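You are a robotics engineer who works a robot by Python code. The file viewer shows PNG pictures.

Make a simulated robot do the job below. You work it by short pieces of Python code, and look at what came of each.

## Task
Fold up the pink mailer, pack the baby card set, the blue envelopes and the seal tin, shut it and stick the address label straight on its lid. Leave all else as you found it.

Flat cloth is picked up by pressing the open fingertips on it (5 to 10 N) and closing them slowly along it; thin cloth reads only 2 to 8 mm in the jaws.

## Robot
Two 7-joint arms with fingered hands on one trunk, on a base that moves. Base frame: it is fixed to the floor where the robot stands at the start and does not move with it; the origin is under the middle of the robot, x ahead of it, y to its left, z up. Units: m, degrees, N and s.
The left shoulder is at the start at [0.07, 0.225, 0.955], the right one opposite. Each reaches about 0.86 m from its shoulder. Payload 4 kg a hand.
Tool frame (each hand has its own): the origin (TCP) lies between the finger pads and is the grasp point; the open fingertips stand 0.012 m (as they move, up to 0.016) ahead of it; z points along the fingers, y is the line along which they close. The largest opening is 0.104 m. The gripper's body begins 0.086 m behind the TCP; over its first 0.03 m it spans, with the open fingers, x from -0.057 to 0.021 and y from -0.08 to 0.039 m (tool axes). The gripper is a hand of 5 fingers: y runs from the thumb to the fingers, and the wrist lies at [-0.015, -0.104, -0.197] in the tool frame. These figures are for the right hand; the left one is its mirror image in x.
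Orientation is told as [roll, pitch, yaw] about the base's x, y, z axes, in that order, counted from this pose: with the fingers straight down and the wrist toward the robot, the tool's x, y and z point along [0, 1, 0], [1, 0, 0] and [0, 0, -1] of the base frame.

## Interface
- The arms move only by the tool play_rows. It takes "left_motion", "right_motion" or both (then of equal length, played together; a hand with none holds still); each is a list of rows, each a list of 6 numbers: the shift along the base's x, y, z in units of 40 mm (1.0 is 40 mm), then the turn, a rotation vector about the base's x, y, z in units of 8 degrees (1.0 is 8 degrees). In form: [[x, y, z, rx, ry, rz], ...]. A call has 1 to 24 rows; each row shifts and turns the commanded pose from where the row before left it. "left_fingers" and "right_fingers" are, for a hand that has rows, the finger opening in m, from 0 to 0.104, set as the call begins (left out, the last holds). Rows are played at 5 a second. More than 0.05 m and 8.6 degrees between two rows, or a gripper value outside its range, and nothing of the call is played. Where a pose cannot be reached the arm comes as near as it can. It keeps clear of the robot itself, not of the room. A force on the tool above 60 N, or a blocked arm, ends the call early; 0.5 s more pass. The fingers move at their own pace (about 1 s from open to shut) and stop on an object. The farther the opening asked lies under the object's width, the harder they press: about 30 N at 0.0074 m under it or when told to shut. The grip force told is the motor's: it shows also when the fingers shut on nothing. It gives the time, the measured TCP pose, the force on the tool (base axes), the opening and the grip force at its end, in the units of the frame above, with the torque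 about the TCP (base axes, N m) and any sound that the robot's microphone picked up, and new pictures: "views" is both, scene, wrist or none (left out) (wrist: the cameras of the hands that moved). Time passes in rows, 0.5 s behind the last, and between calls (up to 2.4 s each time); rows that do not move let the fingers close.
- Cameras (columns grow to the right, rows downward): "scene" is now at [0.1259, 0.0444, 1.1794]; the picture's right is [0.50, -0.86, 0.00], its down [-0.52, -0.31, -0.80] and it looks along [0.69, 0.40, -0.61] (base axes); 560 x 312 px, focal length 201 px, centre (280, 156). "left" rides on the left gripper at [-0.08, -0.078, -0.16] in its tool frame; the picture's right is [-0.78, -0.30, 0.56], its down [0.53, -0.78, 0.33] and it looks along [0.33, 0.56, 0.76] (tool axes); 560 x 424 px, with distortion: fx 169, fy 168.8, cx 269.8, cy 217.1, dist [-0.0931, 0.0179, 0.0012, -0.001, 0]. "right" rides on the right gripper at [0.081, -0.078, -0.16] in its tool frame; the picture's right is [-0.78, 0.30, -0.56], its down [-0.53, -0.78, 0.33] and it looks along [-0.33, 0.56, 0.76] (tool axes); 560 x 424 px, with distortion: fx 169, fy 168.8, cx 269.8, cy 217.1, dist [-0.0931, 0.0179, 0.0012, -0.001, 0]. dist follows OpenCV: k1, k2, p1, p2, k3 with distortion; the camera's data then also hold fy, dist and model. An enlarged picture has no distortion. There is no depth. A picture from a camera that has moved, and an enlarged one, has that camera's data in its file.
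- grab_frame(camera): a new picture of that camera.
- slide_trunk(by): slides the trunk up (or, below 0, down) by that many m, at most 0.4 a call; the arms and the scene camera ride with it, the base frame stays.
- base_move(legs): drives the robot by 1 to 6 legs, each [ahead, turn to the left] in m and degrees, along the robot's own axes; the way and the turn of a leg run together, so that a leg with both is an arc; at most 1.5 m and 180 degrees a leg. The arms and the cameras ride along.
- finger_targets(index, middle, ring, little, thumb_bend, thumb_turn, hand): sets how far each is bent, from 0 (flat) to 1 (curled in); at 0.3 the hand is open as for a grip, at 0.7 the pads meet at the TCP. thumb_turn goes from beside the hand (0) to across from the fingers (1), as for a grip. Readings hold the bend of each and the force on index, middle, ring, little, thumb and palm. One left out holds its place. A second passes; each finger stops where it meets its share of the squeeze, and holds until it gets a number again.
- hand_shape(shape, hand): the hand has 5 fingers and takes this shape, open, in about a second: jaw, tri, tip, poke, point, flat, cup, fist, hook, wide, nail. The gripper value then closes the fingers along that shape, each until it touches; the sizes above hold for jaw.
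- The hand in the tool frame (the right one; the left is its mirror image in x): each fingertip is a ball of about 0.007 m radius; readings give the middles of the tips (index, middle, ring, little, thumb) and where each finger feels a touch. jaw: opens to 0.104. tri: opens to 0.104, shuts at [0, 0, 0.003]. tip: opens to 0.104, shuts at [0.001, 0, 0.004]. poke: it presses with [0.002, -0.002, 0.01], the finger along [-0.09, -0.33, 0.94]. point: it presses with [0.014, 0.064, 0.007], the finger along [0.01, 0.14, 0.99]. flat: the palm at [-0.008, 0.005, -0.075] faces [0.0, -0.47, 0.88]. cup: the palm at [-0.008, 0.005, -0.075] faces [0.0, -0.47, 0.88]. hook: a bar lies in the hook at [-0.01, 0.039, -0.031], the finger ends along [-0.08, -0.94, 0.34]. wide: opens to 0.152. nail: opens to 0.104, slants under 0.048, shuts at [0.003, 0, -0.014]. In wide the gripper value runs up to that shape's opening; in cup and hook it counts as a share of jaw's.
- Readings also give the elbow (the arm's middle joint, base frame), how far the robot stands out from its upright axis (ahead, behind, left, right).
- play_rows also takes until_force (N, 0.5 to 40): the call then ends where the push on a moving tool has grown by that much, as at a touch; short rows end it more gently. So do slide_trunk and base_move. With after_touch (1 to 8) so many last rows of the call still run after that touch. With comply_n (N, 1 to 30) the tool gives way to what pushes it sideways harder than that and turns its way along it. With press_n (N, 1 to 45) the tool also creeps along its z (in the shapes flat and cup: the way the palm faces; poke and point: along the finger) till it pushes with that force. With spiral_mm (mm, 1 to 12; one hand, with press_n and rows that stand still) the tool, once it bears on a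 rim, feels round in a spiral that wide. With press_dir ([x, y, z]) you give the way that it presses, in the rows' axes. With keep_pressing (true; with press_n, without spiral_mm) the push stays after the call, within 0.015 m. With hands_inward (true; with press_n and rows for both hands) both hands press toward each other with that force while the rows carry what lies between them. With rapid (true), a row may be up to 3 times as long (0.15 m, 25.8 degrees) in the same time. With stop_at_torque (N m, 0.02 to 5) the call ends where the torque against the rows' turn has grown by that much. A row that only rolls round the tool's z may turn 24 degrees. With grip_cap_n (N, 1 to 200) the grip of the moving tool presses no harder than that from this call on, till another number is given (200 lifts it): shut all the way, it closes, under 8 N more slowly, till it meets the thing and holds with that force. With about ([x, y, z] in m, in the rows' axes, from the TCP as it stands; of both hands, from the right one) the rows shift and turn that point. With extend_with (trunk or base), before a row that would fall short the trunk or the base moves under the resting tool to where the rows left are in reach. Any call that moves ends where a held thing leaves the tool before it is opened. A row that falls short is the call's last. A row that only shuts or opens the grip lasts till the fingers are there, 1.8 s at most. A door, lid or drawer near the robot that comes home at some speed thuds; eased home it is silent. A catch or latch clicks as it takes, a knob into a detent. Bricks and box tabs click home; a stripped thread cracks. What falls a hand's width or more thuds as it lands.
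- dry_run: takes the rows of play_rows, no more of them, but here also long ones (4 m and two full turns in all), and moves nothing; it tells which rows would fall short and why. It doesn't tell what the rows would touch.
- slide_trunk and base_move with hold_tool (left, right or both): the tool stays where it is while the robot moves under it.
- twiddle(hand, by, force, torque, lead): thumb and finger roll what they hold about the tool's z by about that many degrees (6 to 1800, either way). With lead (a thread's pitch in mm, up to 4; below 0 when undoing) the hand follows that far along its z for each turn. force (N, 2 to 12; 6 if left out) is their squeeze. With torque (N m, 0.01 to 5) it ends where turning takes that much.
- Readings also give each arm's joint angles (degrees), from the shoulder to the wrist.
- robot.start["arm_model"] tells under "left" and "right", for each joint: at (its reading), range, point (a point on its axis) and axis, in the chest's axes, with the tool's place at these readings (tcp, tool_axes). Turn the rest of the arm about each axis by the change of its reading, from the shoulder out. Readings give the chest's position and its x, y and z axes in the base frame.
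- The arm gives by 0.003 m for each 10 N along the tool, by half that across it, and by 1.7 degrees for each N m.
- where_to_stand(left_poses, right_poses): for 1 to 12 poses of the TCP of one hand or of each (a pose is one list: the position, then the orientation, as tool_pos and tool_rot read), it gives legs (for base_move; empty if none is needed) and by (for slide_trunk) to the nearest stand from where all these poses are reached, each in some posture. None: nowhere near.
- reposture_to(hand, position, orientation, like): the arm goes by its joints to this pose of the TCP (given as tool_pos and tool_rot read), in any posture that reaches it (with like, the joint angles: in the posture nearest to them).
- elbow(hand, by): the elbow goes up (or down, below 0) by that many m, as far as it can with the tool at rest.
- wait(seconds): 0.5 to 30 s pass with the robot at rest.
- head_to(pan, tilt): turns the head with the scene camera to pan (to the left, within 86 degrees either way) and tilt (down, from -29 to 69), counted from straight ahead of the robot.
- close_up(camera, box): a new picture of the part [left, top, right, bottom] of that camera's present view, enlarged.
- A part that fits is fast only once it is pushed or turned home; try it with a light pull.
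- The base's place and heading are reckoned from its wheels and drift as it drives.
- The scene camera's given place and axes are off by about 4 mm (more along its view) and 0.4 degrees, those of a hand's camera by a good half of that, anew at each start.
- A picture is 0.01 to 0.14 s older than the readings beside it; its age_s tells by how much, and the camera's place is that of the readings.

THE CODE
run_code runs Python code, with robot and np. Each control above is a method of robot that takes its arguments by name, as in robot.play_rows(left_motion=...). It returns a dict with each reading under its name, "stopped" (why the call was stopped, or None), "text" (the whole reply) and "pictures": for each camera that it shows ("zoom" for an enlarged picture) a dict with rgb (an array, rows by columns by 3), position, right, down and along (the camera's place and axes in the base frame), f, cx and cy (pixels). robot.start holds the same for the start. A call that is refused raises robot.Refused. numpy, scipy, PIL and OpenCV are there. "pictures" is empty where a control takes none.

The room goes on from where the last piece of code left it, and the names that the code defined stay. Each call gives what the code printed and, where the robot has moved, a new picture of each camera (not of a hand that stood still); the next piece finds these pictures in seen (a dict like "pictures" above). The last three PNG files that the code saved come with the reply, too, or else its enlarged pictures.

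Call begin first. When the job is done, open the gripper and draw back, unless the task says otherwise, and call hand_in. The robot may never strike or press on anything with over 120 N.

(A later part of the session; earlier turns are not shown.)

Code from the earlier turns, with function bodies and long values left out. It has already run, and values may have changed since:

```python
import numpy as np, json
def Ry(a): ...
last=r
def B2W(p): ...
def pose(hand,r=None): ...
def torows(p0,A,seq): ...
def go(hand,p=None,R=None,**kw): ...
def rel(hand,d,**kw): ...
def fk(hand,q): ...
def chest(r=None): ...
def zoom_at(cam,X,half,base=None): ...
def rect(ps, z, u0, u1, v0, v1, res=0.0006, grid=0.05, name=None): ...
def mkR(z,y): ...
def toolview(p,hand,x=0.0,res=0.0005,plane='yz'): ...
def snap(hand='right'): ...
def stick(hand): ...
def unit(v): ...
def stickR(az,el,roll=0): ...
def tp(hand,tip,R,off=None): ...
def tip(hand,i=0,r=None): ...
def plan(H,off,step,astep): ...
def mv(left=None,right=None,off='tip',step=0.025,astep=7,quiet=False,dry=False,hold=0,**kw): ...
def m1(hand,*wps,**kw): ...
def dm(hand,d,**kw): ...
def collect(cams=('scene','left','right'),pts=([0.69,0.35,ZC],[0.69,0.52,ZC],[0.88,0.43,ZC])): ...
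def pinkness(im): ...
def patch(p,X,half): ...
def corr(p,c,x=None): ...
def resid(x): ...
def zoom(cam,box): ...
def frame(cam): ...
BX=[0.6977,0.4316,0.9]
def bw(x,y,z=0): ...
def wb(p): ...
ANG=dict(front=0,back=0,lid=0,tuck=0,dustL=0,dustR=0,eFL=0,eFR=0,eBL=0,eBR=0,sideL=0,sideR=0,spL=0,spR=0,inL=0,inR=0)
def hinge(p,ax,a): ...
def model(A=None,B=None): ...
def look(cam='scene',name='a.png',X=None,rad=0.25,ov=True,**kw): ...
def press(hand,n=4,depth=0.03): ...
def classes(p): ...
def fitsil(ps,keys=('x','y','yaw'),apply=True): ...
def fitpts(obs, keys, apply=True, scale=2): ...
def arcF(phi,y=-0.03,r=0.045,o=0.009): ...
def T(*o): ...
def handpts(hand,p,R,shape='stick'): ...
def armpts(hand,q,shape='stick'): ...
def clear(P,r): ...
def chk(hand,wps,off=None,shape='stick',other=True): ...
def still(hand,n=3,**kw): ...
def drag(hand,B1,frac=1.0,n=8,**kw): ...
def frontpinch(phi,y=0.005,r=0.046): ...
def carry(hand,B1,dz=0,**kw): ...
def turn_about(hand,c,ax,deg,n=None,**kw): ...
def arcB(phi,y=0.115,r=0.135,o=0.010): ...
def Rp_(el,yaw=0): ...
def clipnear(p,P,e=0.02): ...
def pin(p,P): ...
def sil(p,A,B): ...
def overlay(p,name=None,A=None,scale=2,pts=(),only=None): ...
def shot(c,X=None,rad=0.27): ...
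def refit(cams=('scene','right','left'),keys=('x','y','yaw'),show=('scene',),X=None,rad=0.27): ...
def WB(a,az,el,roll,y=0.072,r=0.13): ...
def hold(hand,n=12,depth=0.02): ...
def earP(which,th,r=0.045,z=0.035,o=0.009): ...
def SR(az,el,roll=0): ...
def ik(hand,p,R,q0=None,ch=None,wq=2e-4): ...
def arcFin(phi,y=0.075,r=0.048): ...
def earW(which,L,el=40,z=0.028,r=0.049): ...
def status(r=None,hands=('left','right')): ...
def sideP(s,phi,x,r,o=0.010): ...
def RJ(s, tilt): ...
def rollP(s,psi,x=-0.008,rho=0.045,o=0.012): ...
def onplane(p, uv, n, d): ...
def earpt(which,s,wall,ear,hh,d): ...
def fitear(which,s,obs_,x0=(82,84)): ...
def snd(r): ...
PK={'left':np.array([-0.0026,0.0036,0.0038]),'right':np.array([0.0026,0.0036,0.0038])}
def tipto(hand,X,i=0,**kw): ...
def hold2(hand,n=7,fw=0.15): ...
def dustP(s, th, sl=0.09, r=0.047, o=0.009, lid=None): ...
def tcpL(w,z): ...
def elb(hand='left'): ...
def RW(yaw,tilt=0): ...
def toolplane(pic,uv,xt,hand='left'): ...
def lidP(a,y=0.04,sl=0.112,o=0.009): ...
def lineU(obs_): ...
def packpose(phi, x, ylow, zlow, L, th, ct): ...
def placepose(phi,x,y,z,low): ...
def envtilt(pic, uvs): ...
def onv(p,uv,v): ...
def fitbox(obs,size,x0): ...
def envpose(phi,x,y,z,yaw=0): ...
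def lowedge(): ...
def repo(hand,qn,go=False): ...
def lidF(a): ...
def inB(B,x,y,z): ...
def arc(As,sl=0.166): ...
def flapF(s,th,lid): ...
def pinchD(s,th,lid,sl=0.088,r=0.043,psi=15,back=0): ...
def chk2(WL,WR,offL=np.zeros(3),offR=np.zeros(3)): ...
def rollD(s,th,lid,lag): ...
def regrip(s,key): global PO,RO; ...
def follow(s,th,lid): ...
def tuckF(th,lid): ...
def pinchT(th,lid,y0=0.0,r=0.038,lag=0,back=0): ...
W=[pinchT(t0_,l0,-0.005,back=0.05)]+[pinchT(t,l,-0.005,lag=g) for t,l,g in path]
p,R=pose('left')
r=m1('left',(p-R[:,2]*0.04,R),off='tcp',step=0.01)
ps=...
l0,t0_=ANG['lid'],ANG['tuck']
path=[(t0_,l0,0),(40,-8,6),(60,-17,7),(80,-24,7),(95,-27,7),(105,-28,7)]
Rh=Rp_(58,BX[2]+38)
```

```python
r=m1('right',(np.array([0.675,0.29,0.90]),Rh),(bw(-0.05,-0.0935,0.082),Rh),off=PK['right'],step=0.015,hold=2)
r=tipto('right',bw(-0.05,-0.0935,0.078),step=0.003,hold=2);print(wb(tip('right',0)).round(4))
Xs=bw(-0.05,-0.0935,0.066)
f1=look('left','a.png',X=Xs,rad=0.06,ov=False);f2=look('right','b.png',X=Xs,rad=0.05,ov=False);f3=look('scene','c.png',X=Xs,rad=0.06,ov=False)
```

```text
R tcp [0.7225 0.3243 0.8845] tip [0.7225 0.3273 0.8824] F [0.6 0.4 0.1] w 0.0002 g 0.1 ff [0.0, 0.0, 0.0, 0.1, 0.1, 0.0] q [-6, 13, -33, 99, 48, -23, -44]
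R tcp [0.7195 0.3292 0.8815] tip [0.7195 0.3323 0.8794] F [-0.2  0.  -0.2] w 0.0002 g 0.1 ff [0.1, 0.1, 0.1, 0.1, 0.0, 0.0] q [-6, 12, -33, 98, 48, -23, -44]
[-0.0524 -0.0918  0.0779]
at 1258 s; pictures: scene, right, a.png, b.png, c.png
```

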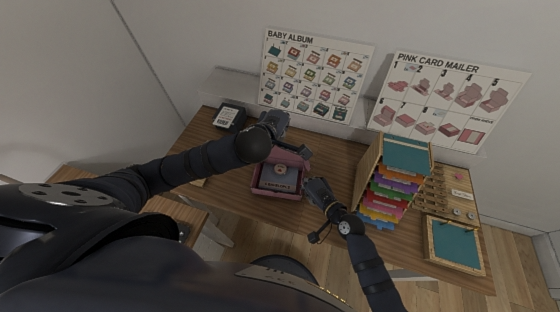

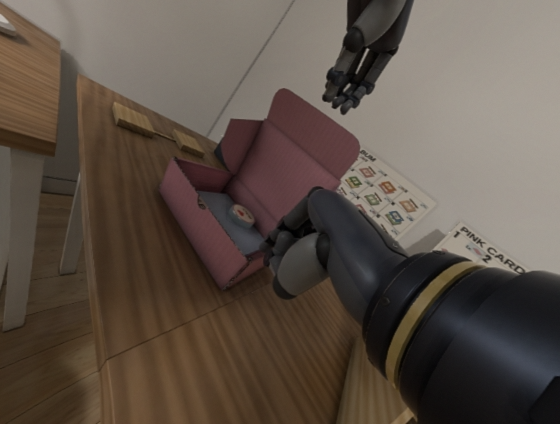

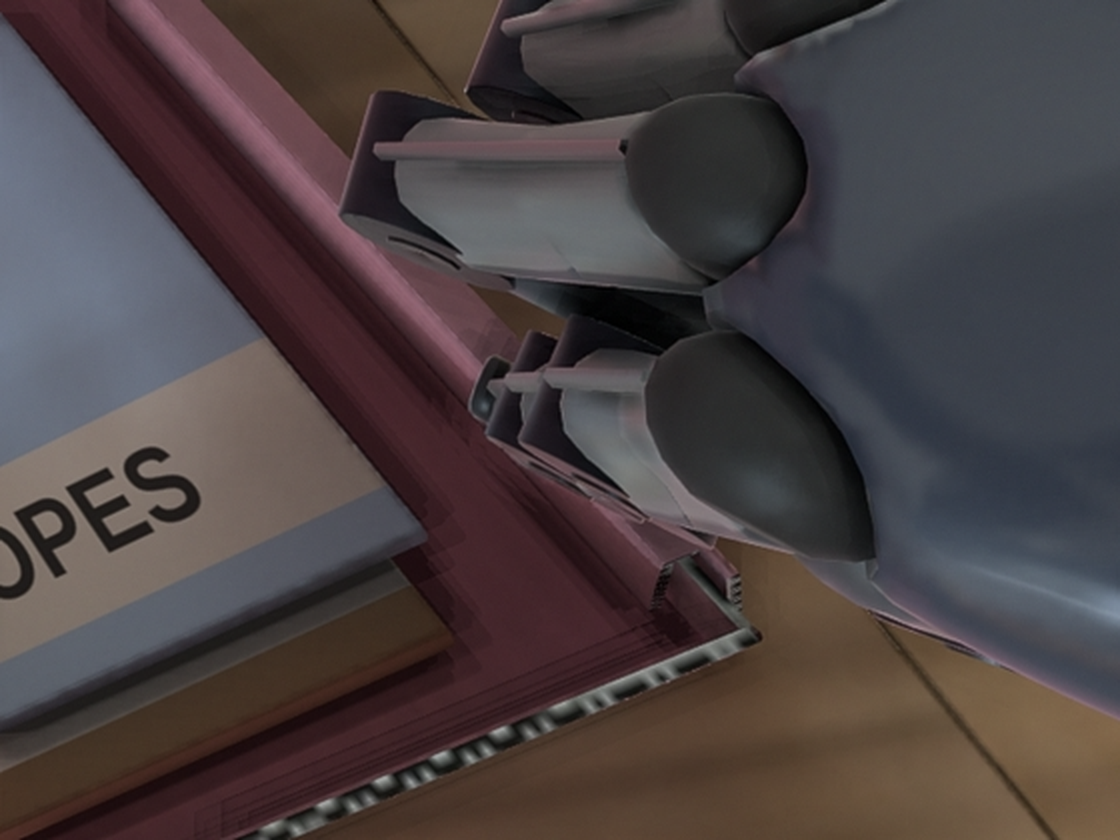

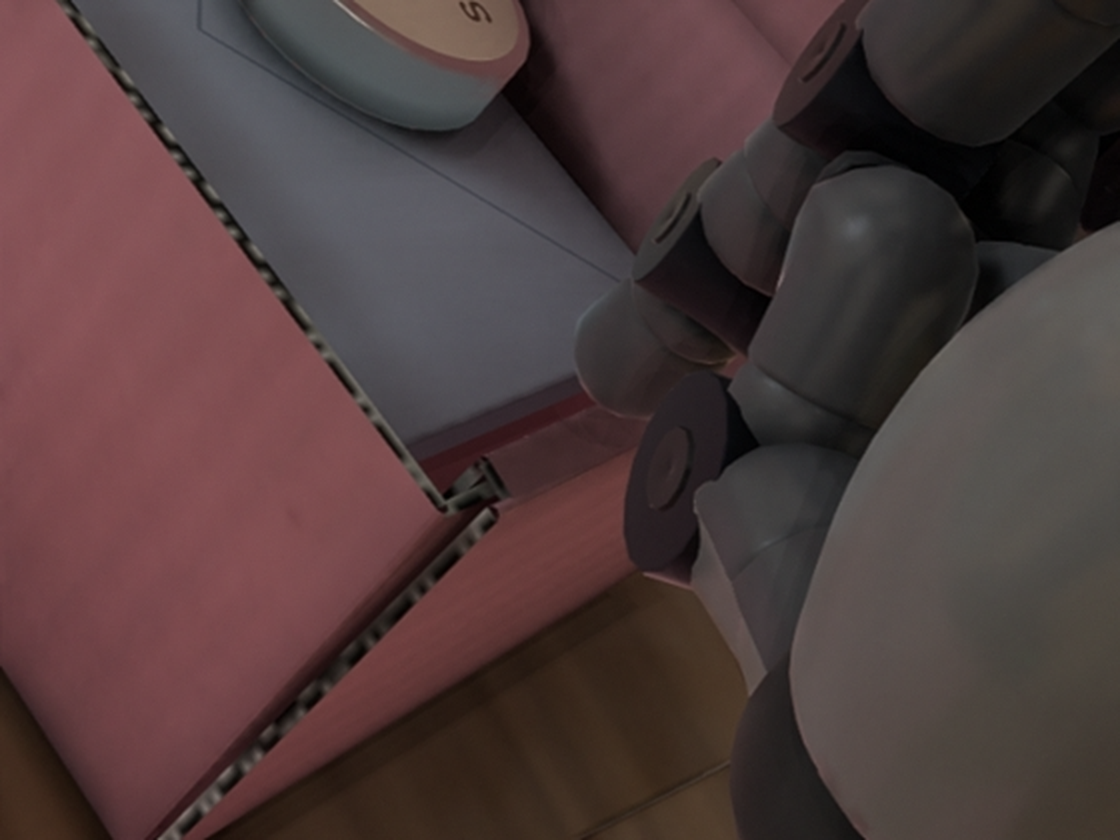

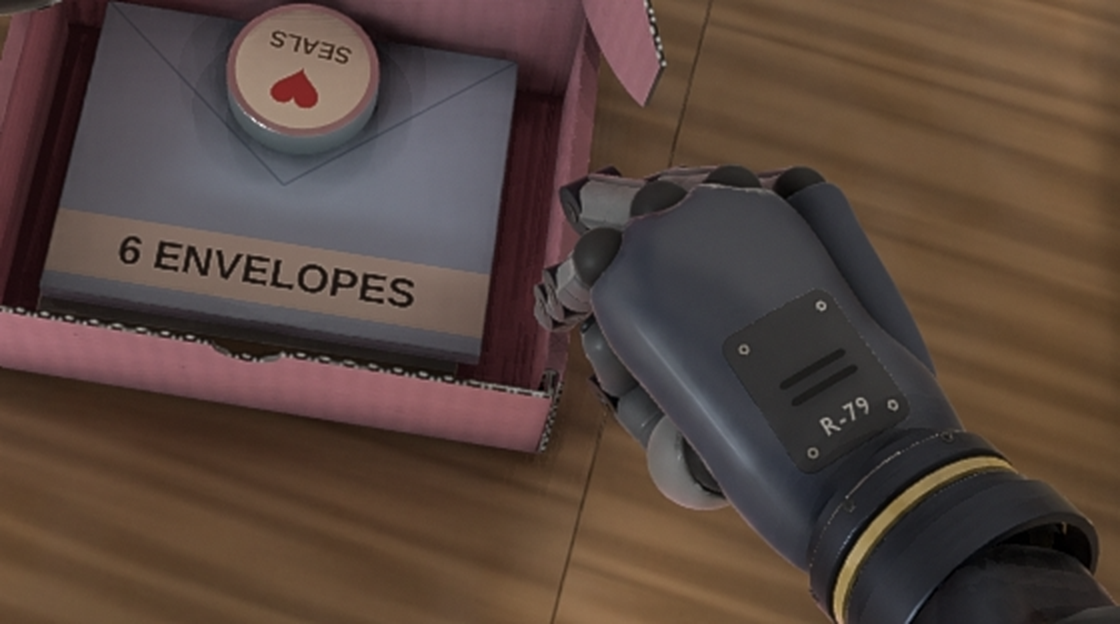

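```python
import inspect
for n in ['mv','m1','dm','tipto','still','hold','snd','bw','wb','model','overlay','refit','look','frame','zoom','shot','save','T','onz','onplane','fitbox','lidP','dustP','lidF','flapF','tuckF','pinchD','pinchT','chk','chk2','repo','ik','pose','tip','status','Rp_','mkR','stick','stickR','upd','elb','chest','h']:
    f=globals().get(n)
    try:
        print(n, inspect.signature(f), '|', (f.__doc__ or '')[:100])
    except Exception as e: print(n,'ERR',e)
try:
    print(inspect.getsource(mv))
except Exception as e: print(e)
print(BX, ANG, PK)
status()
```

```text
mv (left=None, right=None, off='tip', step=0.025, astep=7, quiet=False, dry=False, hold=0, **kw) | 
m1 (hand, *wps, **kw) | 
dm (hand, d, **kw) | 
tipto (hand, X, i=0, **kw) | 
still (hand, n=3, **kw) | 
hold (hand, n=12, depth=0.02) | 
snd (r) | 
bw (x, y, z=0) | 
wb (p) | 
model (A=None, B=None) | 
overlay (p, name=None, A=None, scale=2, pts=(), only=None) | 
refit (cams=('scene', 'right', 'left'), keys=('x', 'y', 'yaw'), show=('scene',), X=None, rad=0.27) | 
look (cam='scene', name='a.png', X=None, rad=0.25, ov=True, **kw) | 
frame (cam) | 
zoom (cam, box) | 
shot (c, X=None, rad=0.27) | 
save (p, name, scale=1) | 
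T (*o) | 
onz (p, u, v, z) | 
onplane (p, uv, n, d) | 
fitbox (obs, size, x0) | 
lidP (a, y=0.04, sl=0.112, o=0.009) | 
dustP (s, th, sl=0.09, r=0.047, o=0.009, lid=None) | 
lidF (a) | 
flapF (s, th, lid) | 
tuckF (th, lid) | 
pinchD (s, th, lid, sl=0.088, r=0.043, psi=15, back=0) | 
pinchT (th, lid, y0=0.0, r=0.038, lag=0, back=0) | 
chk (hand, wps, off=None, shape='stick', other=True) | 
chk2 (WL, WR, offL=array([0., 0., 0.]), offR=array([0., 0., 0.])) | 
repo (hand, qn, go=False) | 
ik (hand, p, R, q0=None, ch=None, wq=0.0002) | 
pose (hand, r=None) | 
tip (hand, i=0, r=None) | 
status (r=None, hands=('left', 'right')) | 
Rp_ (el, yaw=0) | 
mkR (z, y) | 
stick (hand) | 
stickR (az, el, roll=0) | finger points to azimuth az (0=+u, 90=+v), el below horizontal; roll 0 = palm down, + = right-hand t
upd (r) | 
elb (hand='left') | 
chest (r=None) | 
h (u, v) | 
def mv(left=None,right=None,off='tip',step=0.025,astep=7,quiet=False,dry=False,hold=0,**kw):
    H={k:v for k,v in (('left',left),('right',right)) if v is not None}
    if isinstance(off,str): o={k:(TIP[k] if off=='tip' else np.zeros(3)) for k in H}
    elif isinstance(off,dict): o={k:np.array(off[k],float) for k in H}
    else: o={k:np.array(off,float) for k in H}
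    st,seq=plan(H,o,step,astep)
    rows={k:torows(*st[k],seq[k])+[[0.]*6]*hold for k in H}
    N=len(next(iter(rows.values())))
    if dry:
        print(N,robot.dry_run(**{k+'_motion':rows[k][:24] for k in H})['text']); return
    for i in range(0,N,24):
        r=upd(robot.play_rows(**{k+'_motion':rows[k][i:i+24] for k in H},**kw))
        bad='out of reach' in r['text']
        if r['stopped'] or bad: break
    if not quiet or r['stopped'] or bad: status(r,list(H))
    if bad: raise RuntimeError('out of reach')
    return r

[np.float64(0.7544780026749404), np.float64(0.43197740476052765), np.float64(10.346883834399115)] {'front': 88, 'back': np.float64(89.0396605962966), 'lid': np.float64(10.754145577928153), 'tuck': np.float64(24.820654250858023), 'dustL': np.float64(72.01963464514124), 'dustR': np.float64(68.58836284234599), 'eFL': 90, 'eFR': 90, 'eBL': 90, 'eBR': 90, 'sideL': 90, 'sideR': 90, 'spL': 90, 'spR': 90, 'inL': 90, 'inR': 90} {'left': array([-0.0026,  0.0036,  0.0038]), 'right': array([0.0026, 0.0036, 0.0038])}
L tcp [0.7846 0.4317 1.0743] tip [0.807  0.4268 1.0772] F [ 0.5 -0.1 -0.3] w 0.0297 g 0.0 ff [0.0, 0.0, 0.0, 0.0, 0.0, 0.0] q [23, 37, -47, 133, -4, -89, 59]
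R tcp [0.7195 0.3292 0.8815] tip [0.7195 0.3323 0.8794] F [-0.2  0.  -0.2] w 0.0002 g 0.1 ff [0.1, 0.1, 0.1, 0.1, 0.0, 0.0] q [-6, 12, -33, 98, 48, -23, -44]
at 1258 s; pictures: none, as the robot has not moved
```

```python
look('scene','a.png'); look('right','b.png'); look('left','c.png')
```

```text
at 1258 s; pictures: a.png, b.png, c.png
```

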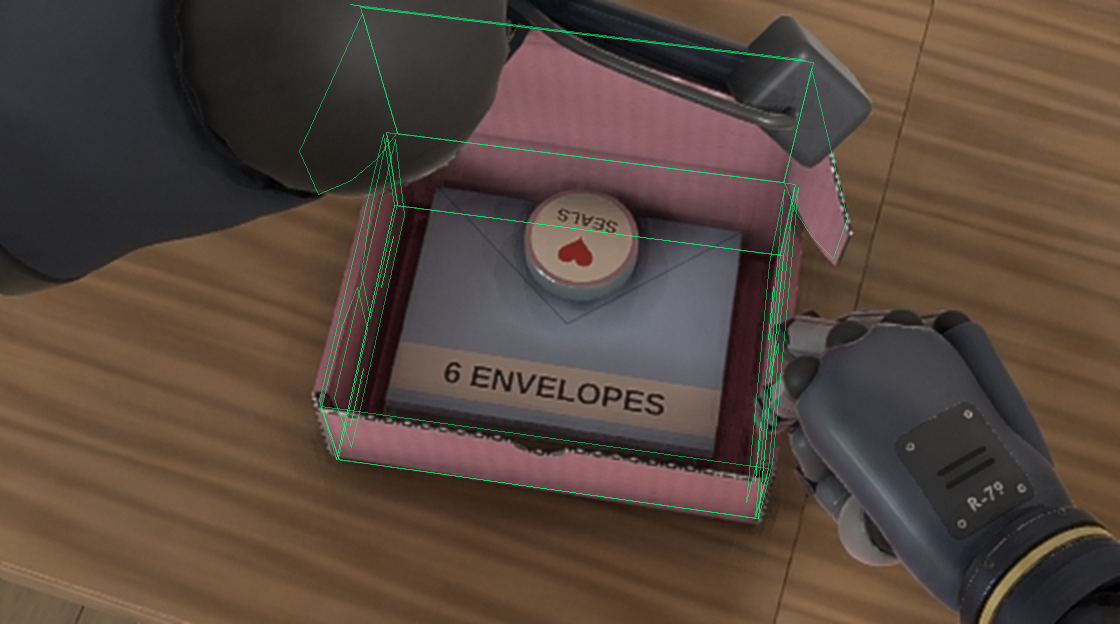

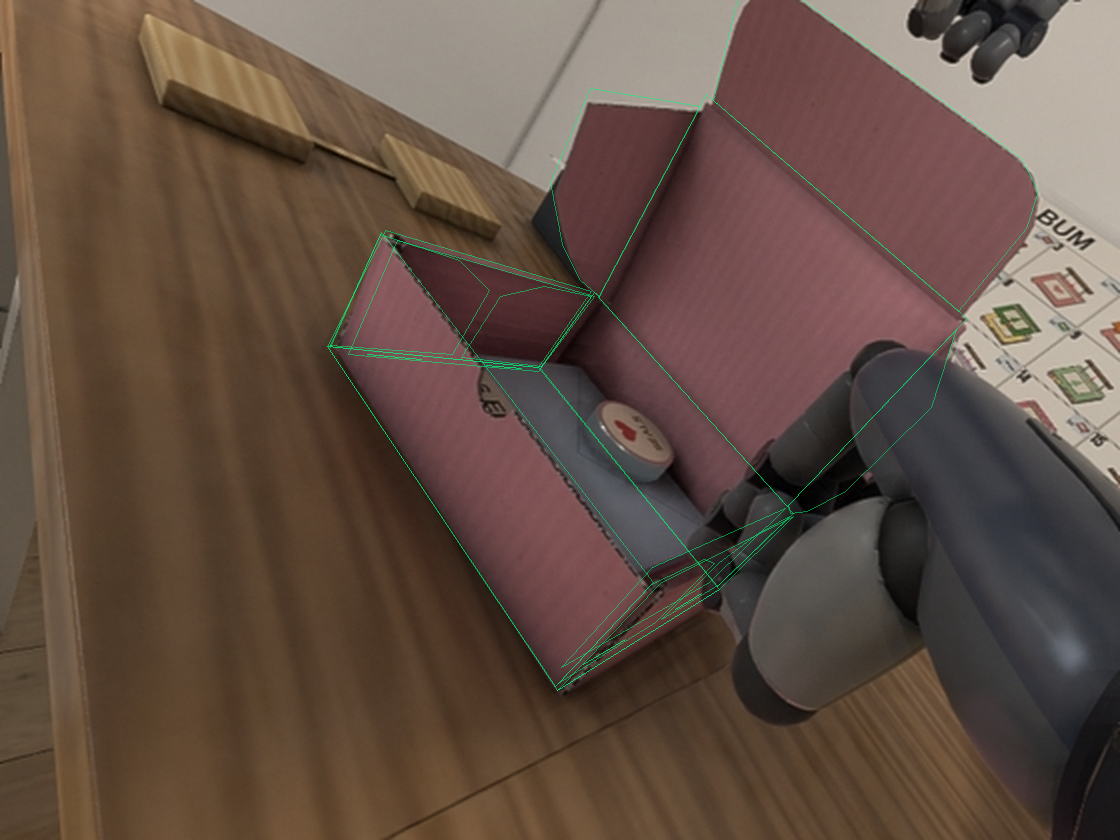

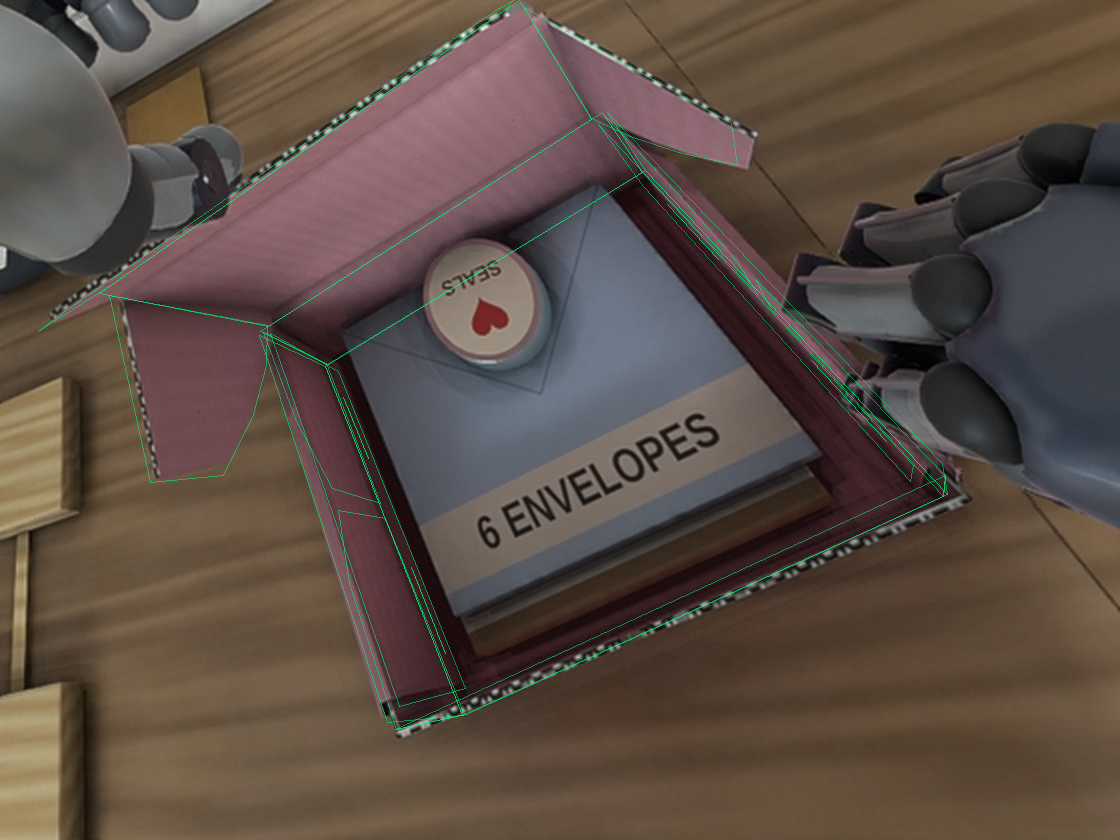

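```python
Rh=pose('right')[1]
m1('right',(bw(-0.0524,-0.0935,0.078),Rh),off=PK['right'],quiet=True)
r=m1('right',(bw(-0.0524,-0.0935,0.064),Rh),off=PK['right'],step=0.002,until_force=1.5)
print(wb(tip('right')), r['stopped'])
look('left','c.png',X=bw(-0.05,-0.09,0.065),rad=0.1,ov=False);look('scene','a.png',X=bw(-0.05,-0.09,0.065),rad=0.1,ov=False)
```

```text
R tcp [0.7191 0.3255 0.8739] tip [0.7187 0.3276 0.8711] F [-0.3 -0.5  2. ] w 0.0002 g 0.2 ff [1.7, 0.0, 0.0, 0.0, 0.0, 0.1] q [-6, 14, -35, 97, 49, -21, -45]
  >> stopped in row 6 (right hand): the force on the tool changed by as much as was asked; the commanded pose now lies on the row's line, as far along as the tool got ["stopped in row 6 (right hand): the force on the tool changed by as much as was asked; the commanded pose now lies on the row's line, as far along as the tool got"]
[-0.0539 -0.0963  0.0696] stopped in row 6 (right hand): the force on the tool changed by as much as was asked; the commanded pose now lies on the row's line, as far along as the tool got
at 1261 s; pictures: scene, right, c.png, a.png
```

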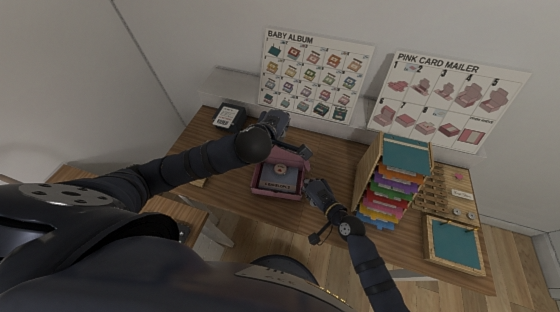

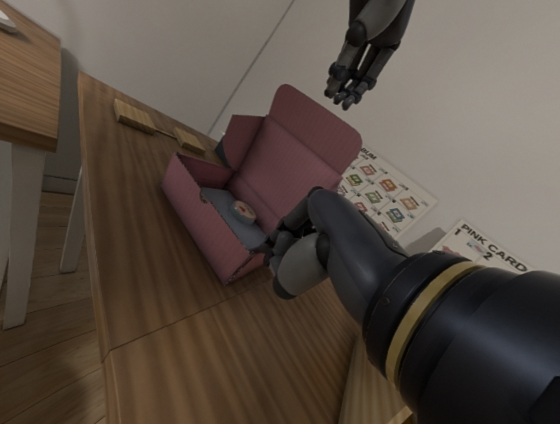

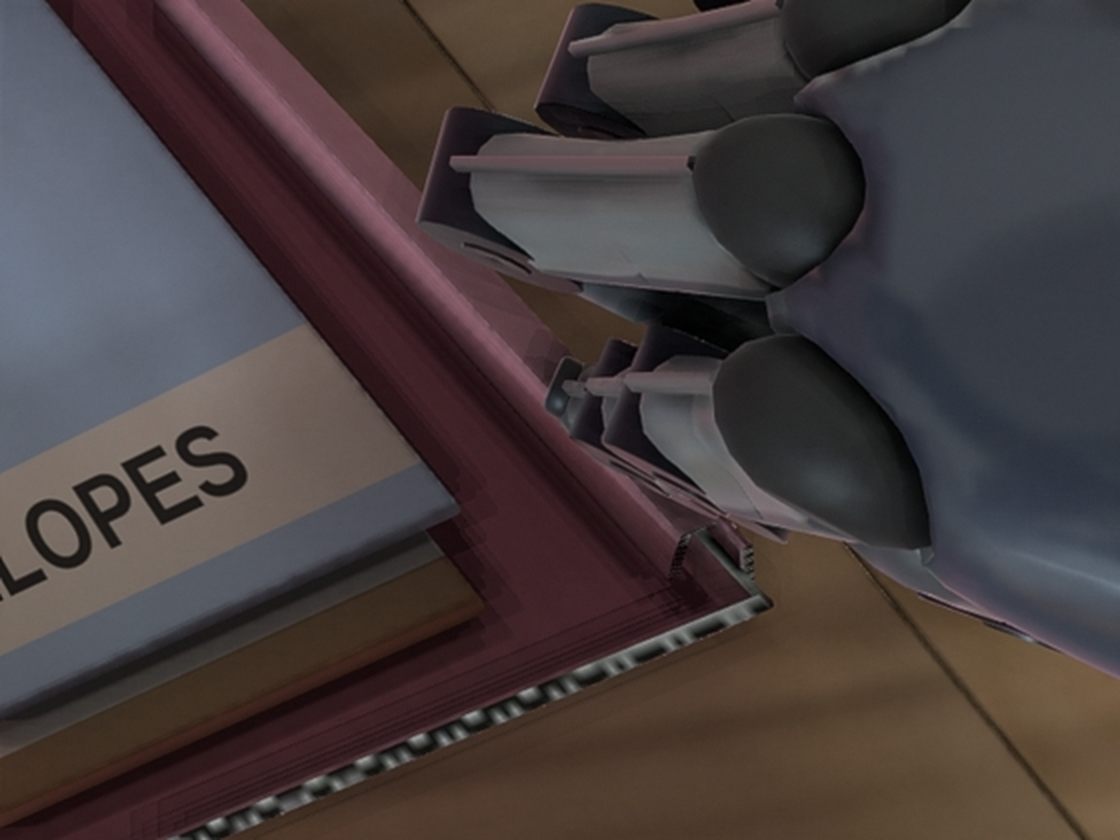

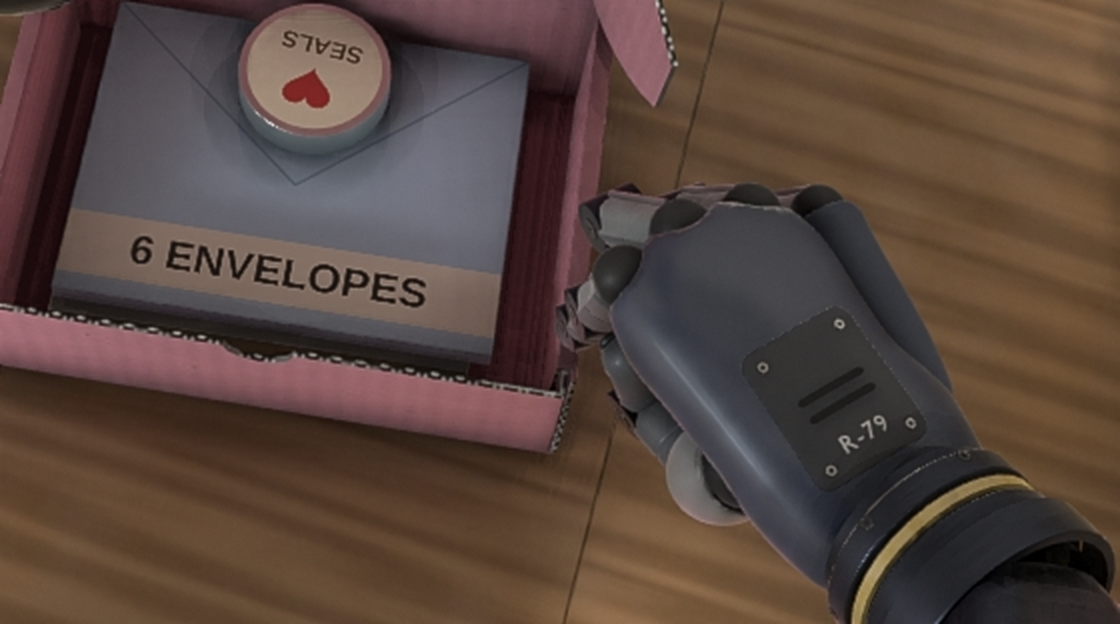

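```python
still('right',6,press_n=4,press_dir=[0,0,-1],keep_pressing=True)
print(wb(tip('right')))
y0=0.042
path=[(25,11,0),(40,-8,6),(60,-17,7),(80,-24,7),(95,-27,7),(105,-28,7)]
WL=[pinchT(25,11,y0,back=0.04)]+[pinchT(th,l,y0,lag=g) for th,l,g in path]
for p,R in WL: print(wb(p).round(3), 'el',np.degrees(np.arcsin(-R[2,2])).round())
chk2(WL,[pose('right')])
print(wb(pose('left')[0]),pose('left')[1].round(2))
```

```text
R tcp [0.7186 0.3254 0.8734] tip [0.7202 0.3296 0.871 ] F [-0.  -0.4  3.3] w 0.0002 g 0.1 ff [3.4, 0.0, 0.0, 0.1, 0.0, 0.1] q [-6, 14, -35, 97, 50, -20, -45]
[-0.0521 -0.0946  0.0695]
[-0.002  0.042  0.258] el 55.0
[0.021 0.042 0.226] el 55.0
[0.066 0.042 0.227] el 53.0
[0.079 0.042 0.218] el 41.0
[0.088 0.042 0.205] el 28.0
[0.09  0.042 0.195] el 16.0
[0.09  0.042 0.187] el 7.0
[8, 44, -55, 137, -39, -84, 76] [-6, 14, -35, 96, 50, -20, -45] 0.000 0.000 gap 0.156 (np.int64(13), np.int64(13)) {} {}
[9, 44, -55, 130, -39, -79, 81] [-6, 14, -35, 96, 50, -20, -45] 0.000 0.000 gap 0.138 (np.int64(13), np.int64(13)) {} {}
[13, 43, -53, 124, -37, -74, 81] [-6, 14, -35, 96, 50, -20, -45] 0.000 0.000 gap 0.137 (np.int64(13), np.int64(18)) {} {}
[12, 42, -57, 115, -56, -70, 94] [-6, 14, -35, 96, 50, -20, -45] 0.000 0.000 gap 0.096 (np.int64(13), np.int64(18)) {} {}
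[12, 39, -62, 103, -75, -72, 109] [-6, 14, -35, 96, 50, -20, -45] 0.000 0.000 gap 0.054 (np.int64(13), np.int64(18)) {} {}
[14, 35, -66, 90, -90, -79, 121] [-6, 14, -35, 96, 50, -20, -45] 0.000 0.000 gap 0.033 (np.int64(13), np.int64(18)) {} {}
[16, 31, -68, 79, -98, -86, 129] [-6, 14, -35, 96, 50, -20, -45] 0.000 0.000 gap 0.036 (np.int64(13), np.int64(18)) {} {}
[ 0.0292 -0.0058  0.2729] [[-0.04  0.95  0.31]
 [ 1.    0.04  0.02]
 [ 0.    0.31 -0.95]]
at 1262 s; pictures: scene
```

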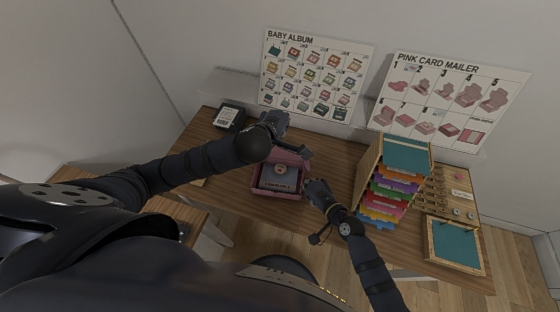

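```python
p,R=pinchT(25,11,y0,back=0.045)
m1('left',(p,R),off='tcp',step=0.015,astep=5)
p,R=pinchT(25,11,y0,back=0.022)
m1('left',(p,R),off='tcp',step=0.008,astep=5)
status(hands=['right'])
look('right','a.png',X=pinchT(25,11,y0)[0],rad=0.12);look('left','b.png',X=pinchT(25,11,y0)[0],rad=0.12)
```

```text
L tcp [0.7421 0.4738 1.0645] tip [0.7632 0.4717 1.0737] F [ 1.1 -0.6  0.5] w 0.0297 g 0.0 ff [0.0, 0.0, 0.0, 0.0, 0.1, 0.0] q [6, 44, -52, 138, -39, -83, 74]
L tcp [0.7553 0.4737 1.0437] tip [0.7764 0.4717 1.0531] F [ 0.1 -1.  -0.2] w 0.0297 g 0.1 ff [0.1, 0.0, 0.0, 0.0, 0.0, 0.0] q [7, 43, -53, 134, -40, -81, 77]
R tcp [0.7195 0.3259 0.8727] tip [0.7184 0.3283 0.8694] F [0.8 0.2 4.3] w 0.0002 g 0.1 ff [4.4, 0.0, 0.1, 0.0, 0.0, 0.0] q [-6, 14, -35, 96, 50, -20, -45]
at 1265 s; pictures: scene, left, a.png, b.png
```

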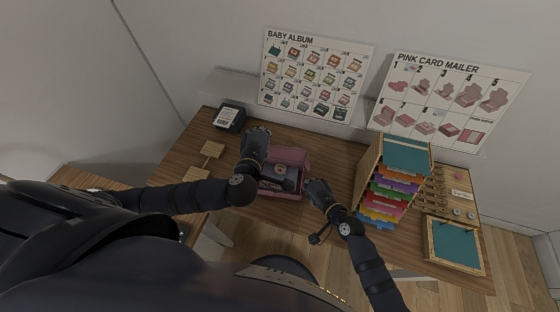

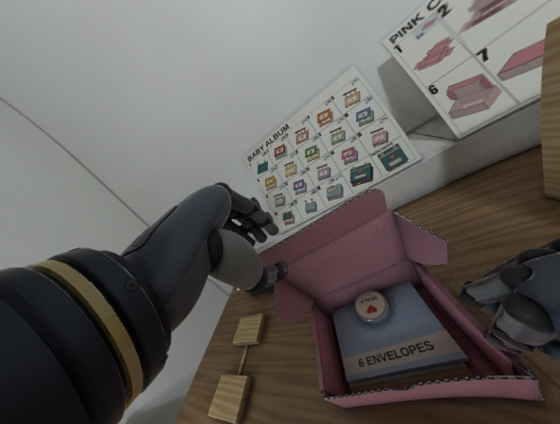

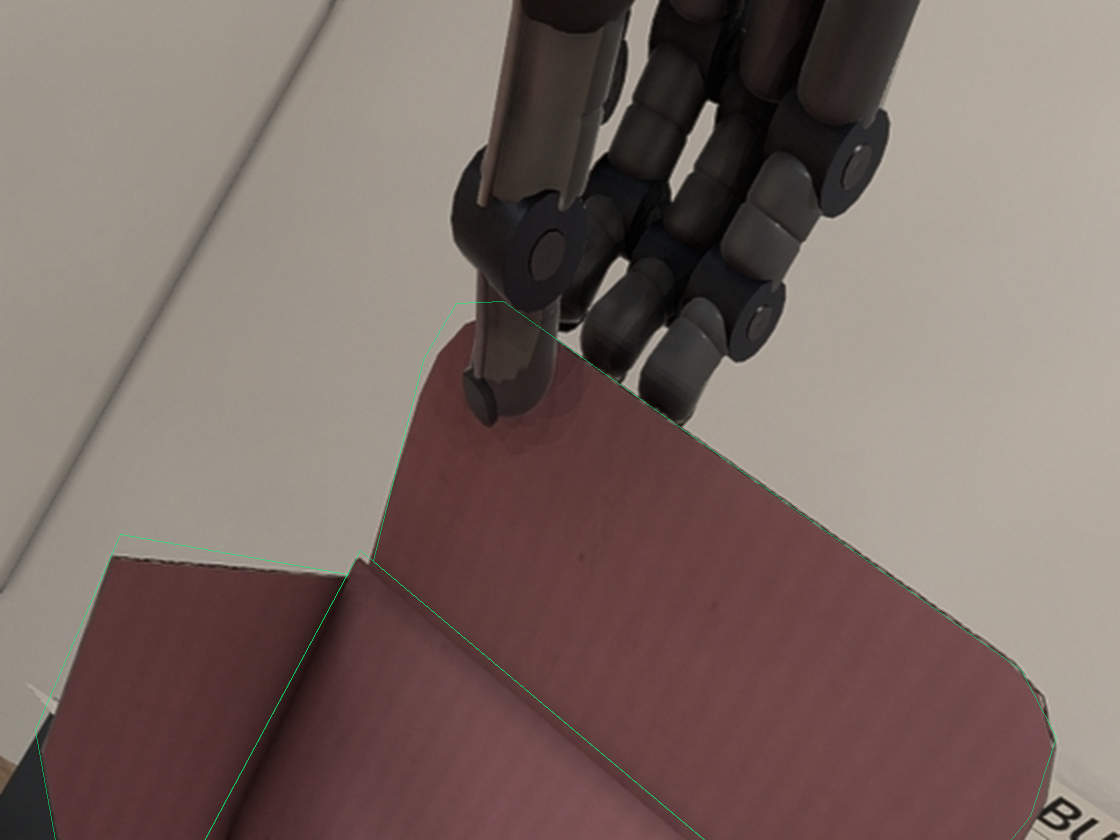

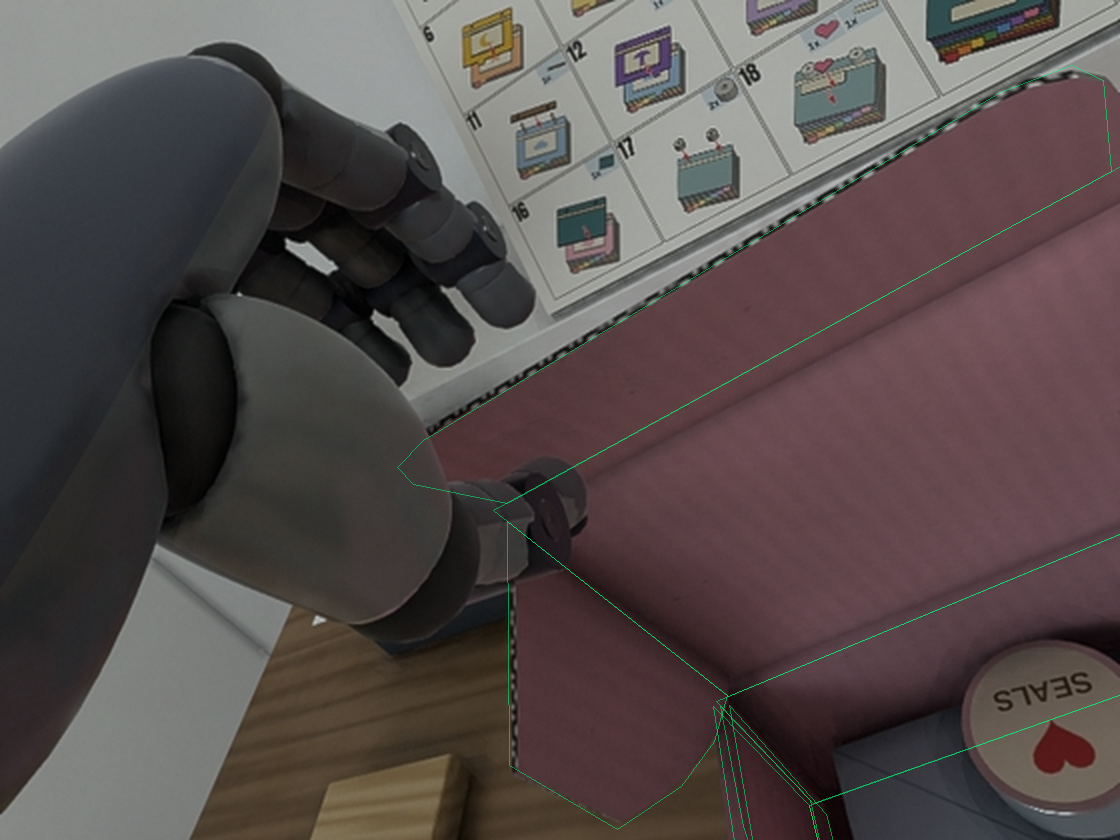

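```python
m1('left',pinchT(25,11,y0),off='tcp',step=0.008,until_force=2.5)
still('left',5,left_fingers=0.0,grip_cap_n=28)
def stage(th,l,g,**kw):
    global cur
    n=max(2,int(np.ceil(max(abs(th-cur[0]),abs(l-cur[1])*1.5)/5)))
    W=[pinchT(*(np.array(cur)+(np.array([th,l,g])-cur)*t)[:2],y0,lag=(cur[2]+(g-cur[2])*t)) for t in np.linspace(0,1,n+1)[1:]]
    r=m1('left',*W,off='tcp',step=0.012,astep=5,**kw);cur=(th,l,g);status(r,['right']);print('  torque',np.round(r['left_tool_torque'],3) if 'left_tool_torque' in r else [k for k in r if 'torq' in k])
    return r
cur=(25,11,0)
stage(40,-8,6)
stage(60,-17,7)
look('right','a.png',X=bw(0.02,0,0.11),rad=0.25,A={'tuck':60,'lid':-17})
```

```text
L tcp [0.7673 0.4789 1.0272] tip [0.7884 0.4769 1.0364] F [ 0.3 -0.   0.7] w 0.0297 g 0.0 ff [0.0, 0.0, 0.0, 0.0, 0.0, 0.0] q [7, 43, -53, 130, -39, -78, 79]
L tcp [0.7667 0.4789 1.0273] tip [0.7722 0.4736 1.0253] F [-0.1  0.3 -0.1] w 0.0001 g 28.4 ff [13.9, 5.2, 5.8, 0.1, 25.0, 0.0] q [7, 43, -53, 130, -39, -78, 79]
L tcp [0.8124 0.4838 1.0306] tip [0.818  0.4785 1.0288] F [-0.9  2.2  2.2] w 0.0001 g 28.5 ff [14.3, 5.2, 6.3, 0.1, 25.0, 0.0] q [12, 42, -51, 124, -36, -73, 79]
R tcp [0.7182 0.3268 0.8738] tip [0.7185 0.3293 0.8719] F [-0.  -0.6  4. ] w 0.0002 g 0.1 ff [3.7, 0.0, 0.0, 0.1, 0.1, 0.0] q [-6, 14, -35, 96, 50, -20, -45]
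  torque []
L tcp [0.8252 0.4855 1.0197] tip [0.8311 0.4803 1.0189] F [ 0.7 -0.9  5.7] w 0.0001 g 28.4 ff [16.4, 5.9, 5.8, 0.1, 24.6, 0.0] q [9, 40, -53, 115, -57, -68, 92]
R tcp [0.7185 0.3265 0.874 ] tip [0.7173 0.3297 0.8717] F [0.6 0.8 3.5] w 0.0002 g 0.1 ff [3.8, 0.1, 0.1, 0.0, 0.0, 0.0] q [-6, 14, -35, 96, 50, -20, -45]
  torque []
at 1272 s; pictures: scene, left, a.png
```

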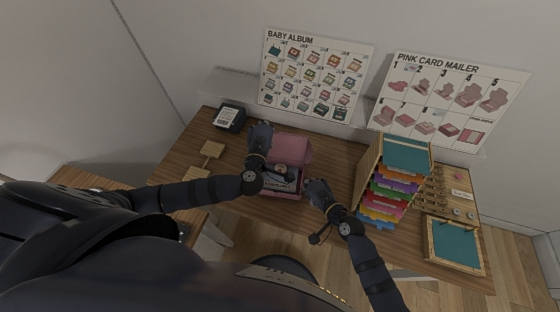

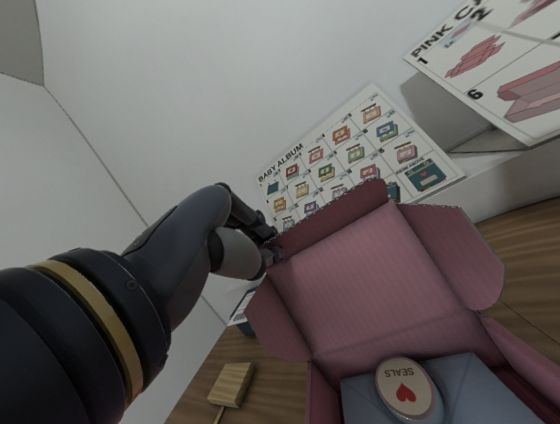

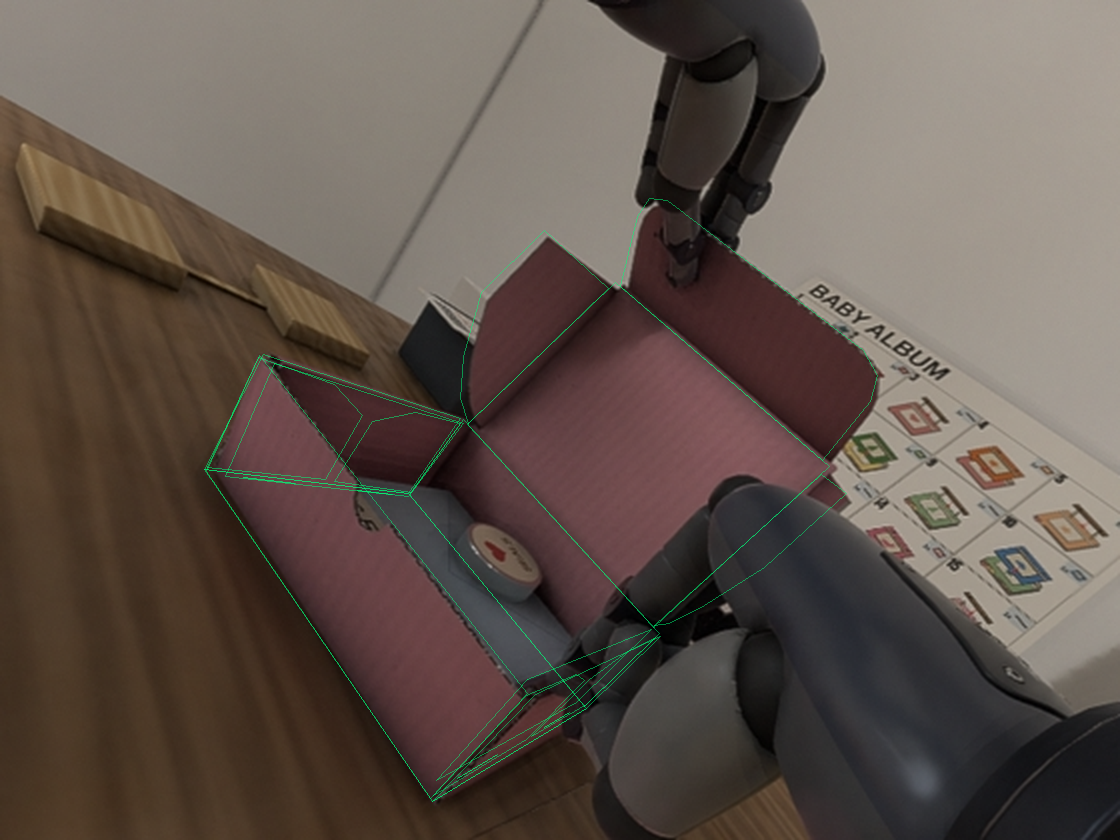

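```python
_pinchT=pinchT
dES=0.001
def pinchT(th,lid,y0=0.0,r=0.038,lag=0,back=0):
    p,R=_pinchT(th,lid,y0,r,lag,back);return p+lidF(lid)[1][:,0]*dES,R
stage(80,-24,7)
look('right','a.png',X=bw(0.02,0,0.11),rad=0.25,A={'tuck':80,'lid':-24})
```

```text
L tcp [0.8338 0.4891 1.0067] tip [0.8398 0.484  1.007 ] F [ 0.1 -1.7  3.1] w 0.0001 g 27.7 ff [16.1, 5.6, 5.5, 0.0, 24.4, 0.1] q [8, 36, -56, 103, -78, -68, 107]
R tcp [0.7182 0.3261 0.8735] tip [0.7203 0.331  0.8722] F [-0.3  0.1  2.7] w 0.0002 g 0.1 ff [3.0, 0.0, 0.0, 0.0, 0.1, 0.0] q [-6, 14, -35, 96, 50, -20, -45]
  torque []
at 1273 s; pictures: scene, left, a.png
```

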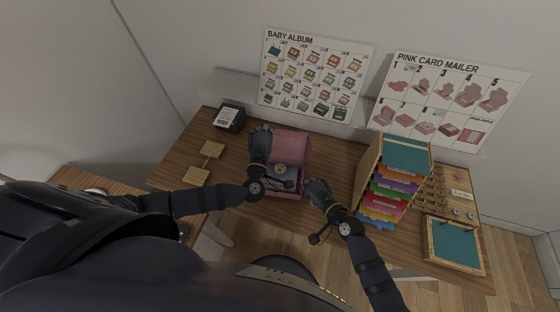

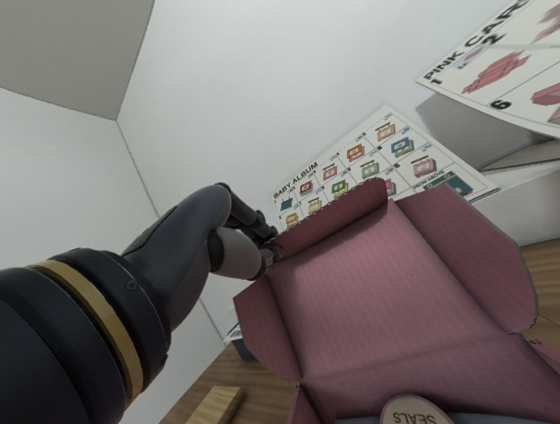

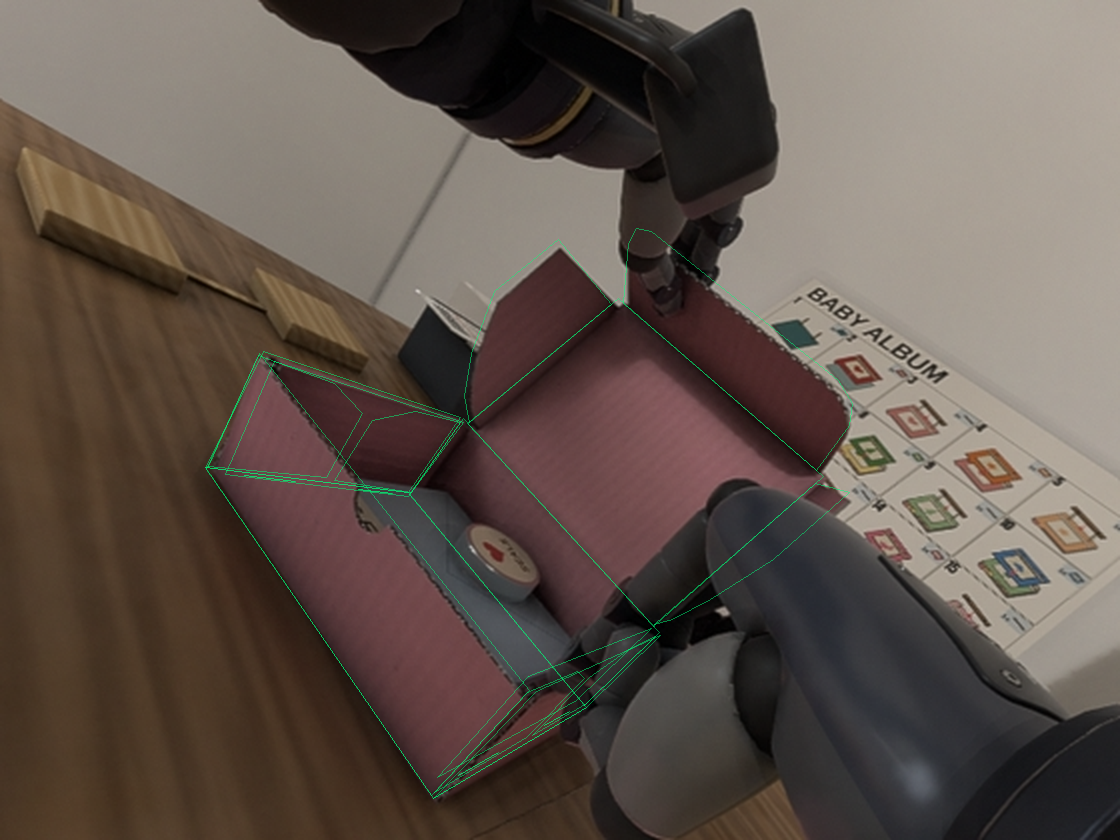

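```python
stage(95,-27,7)
look('right','a.png',X=bw(0.02,0,0.11),rad=0.25,A={'tuck':95,'lid':-27})
look('left','b.png',X=bw(0.1,0,0.15),rad=0.2,A={'tuck':95,'lid':-27})
```

```text
L tcp [0.8359 0.491  0.9949] tip [0.8416 0.4857 0.9963] F [ 0.5 -0.5  2.8] w 0.0001 g 27.7 ff [16.0, 5.5, 5.5, 0.0, 24.2, 0.0] q [10, 33, -59, 90, -94, -74, 122]
R tcp [0.7186 0.3256 0.8728] tip [0.7207 0.3307 0.8714] F [-0.2 -0.2  4. ] w 0.0002 g 0.1 ff [3.8, 0.0, 0.0, 0.0, 0.0, 0.0] q [-6, 14, -35, 96, 50, -20, -45]
  torque []
at 1274 s; pictures: scene, left, a.png, b.png
```

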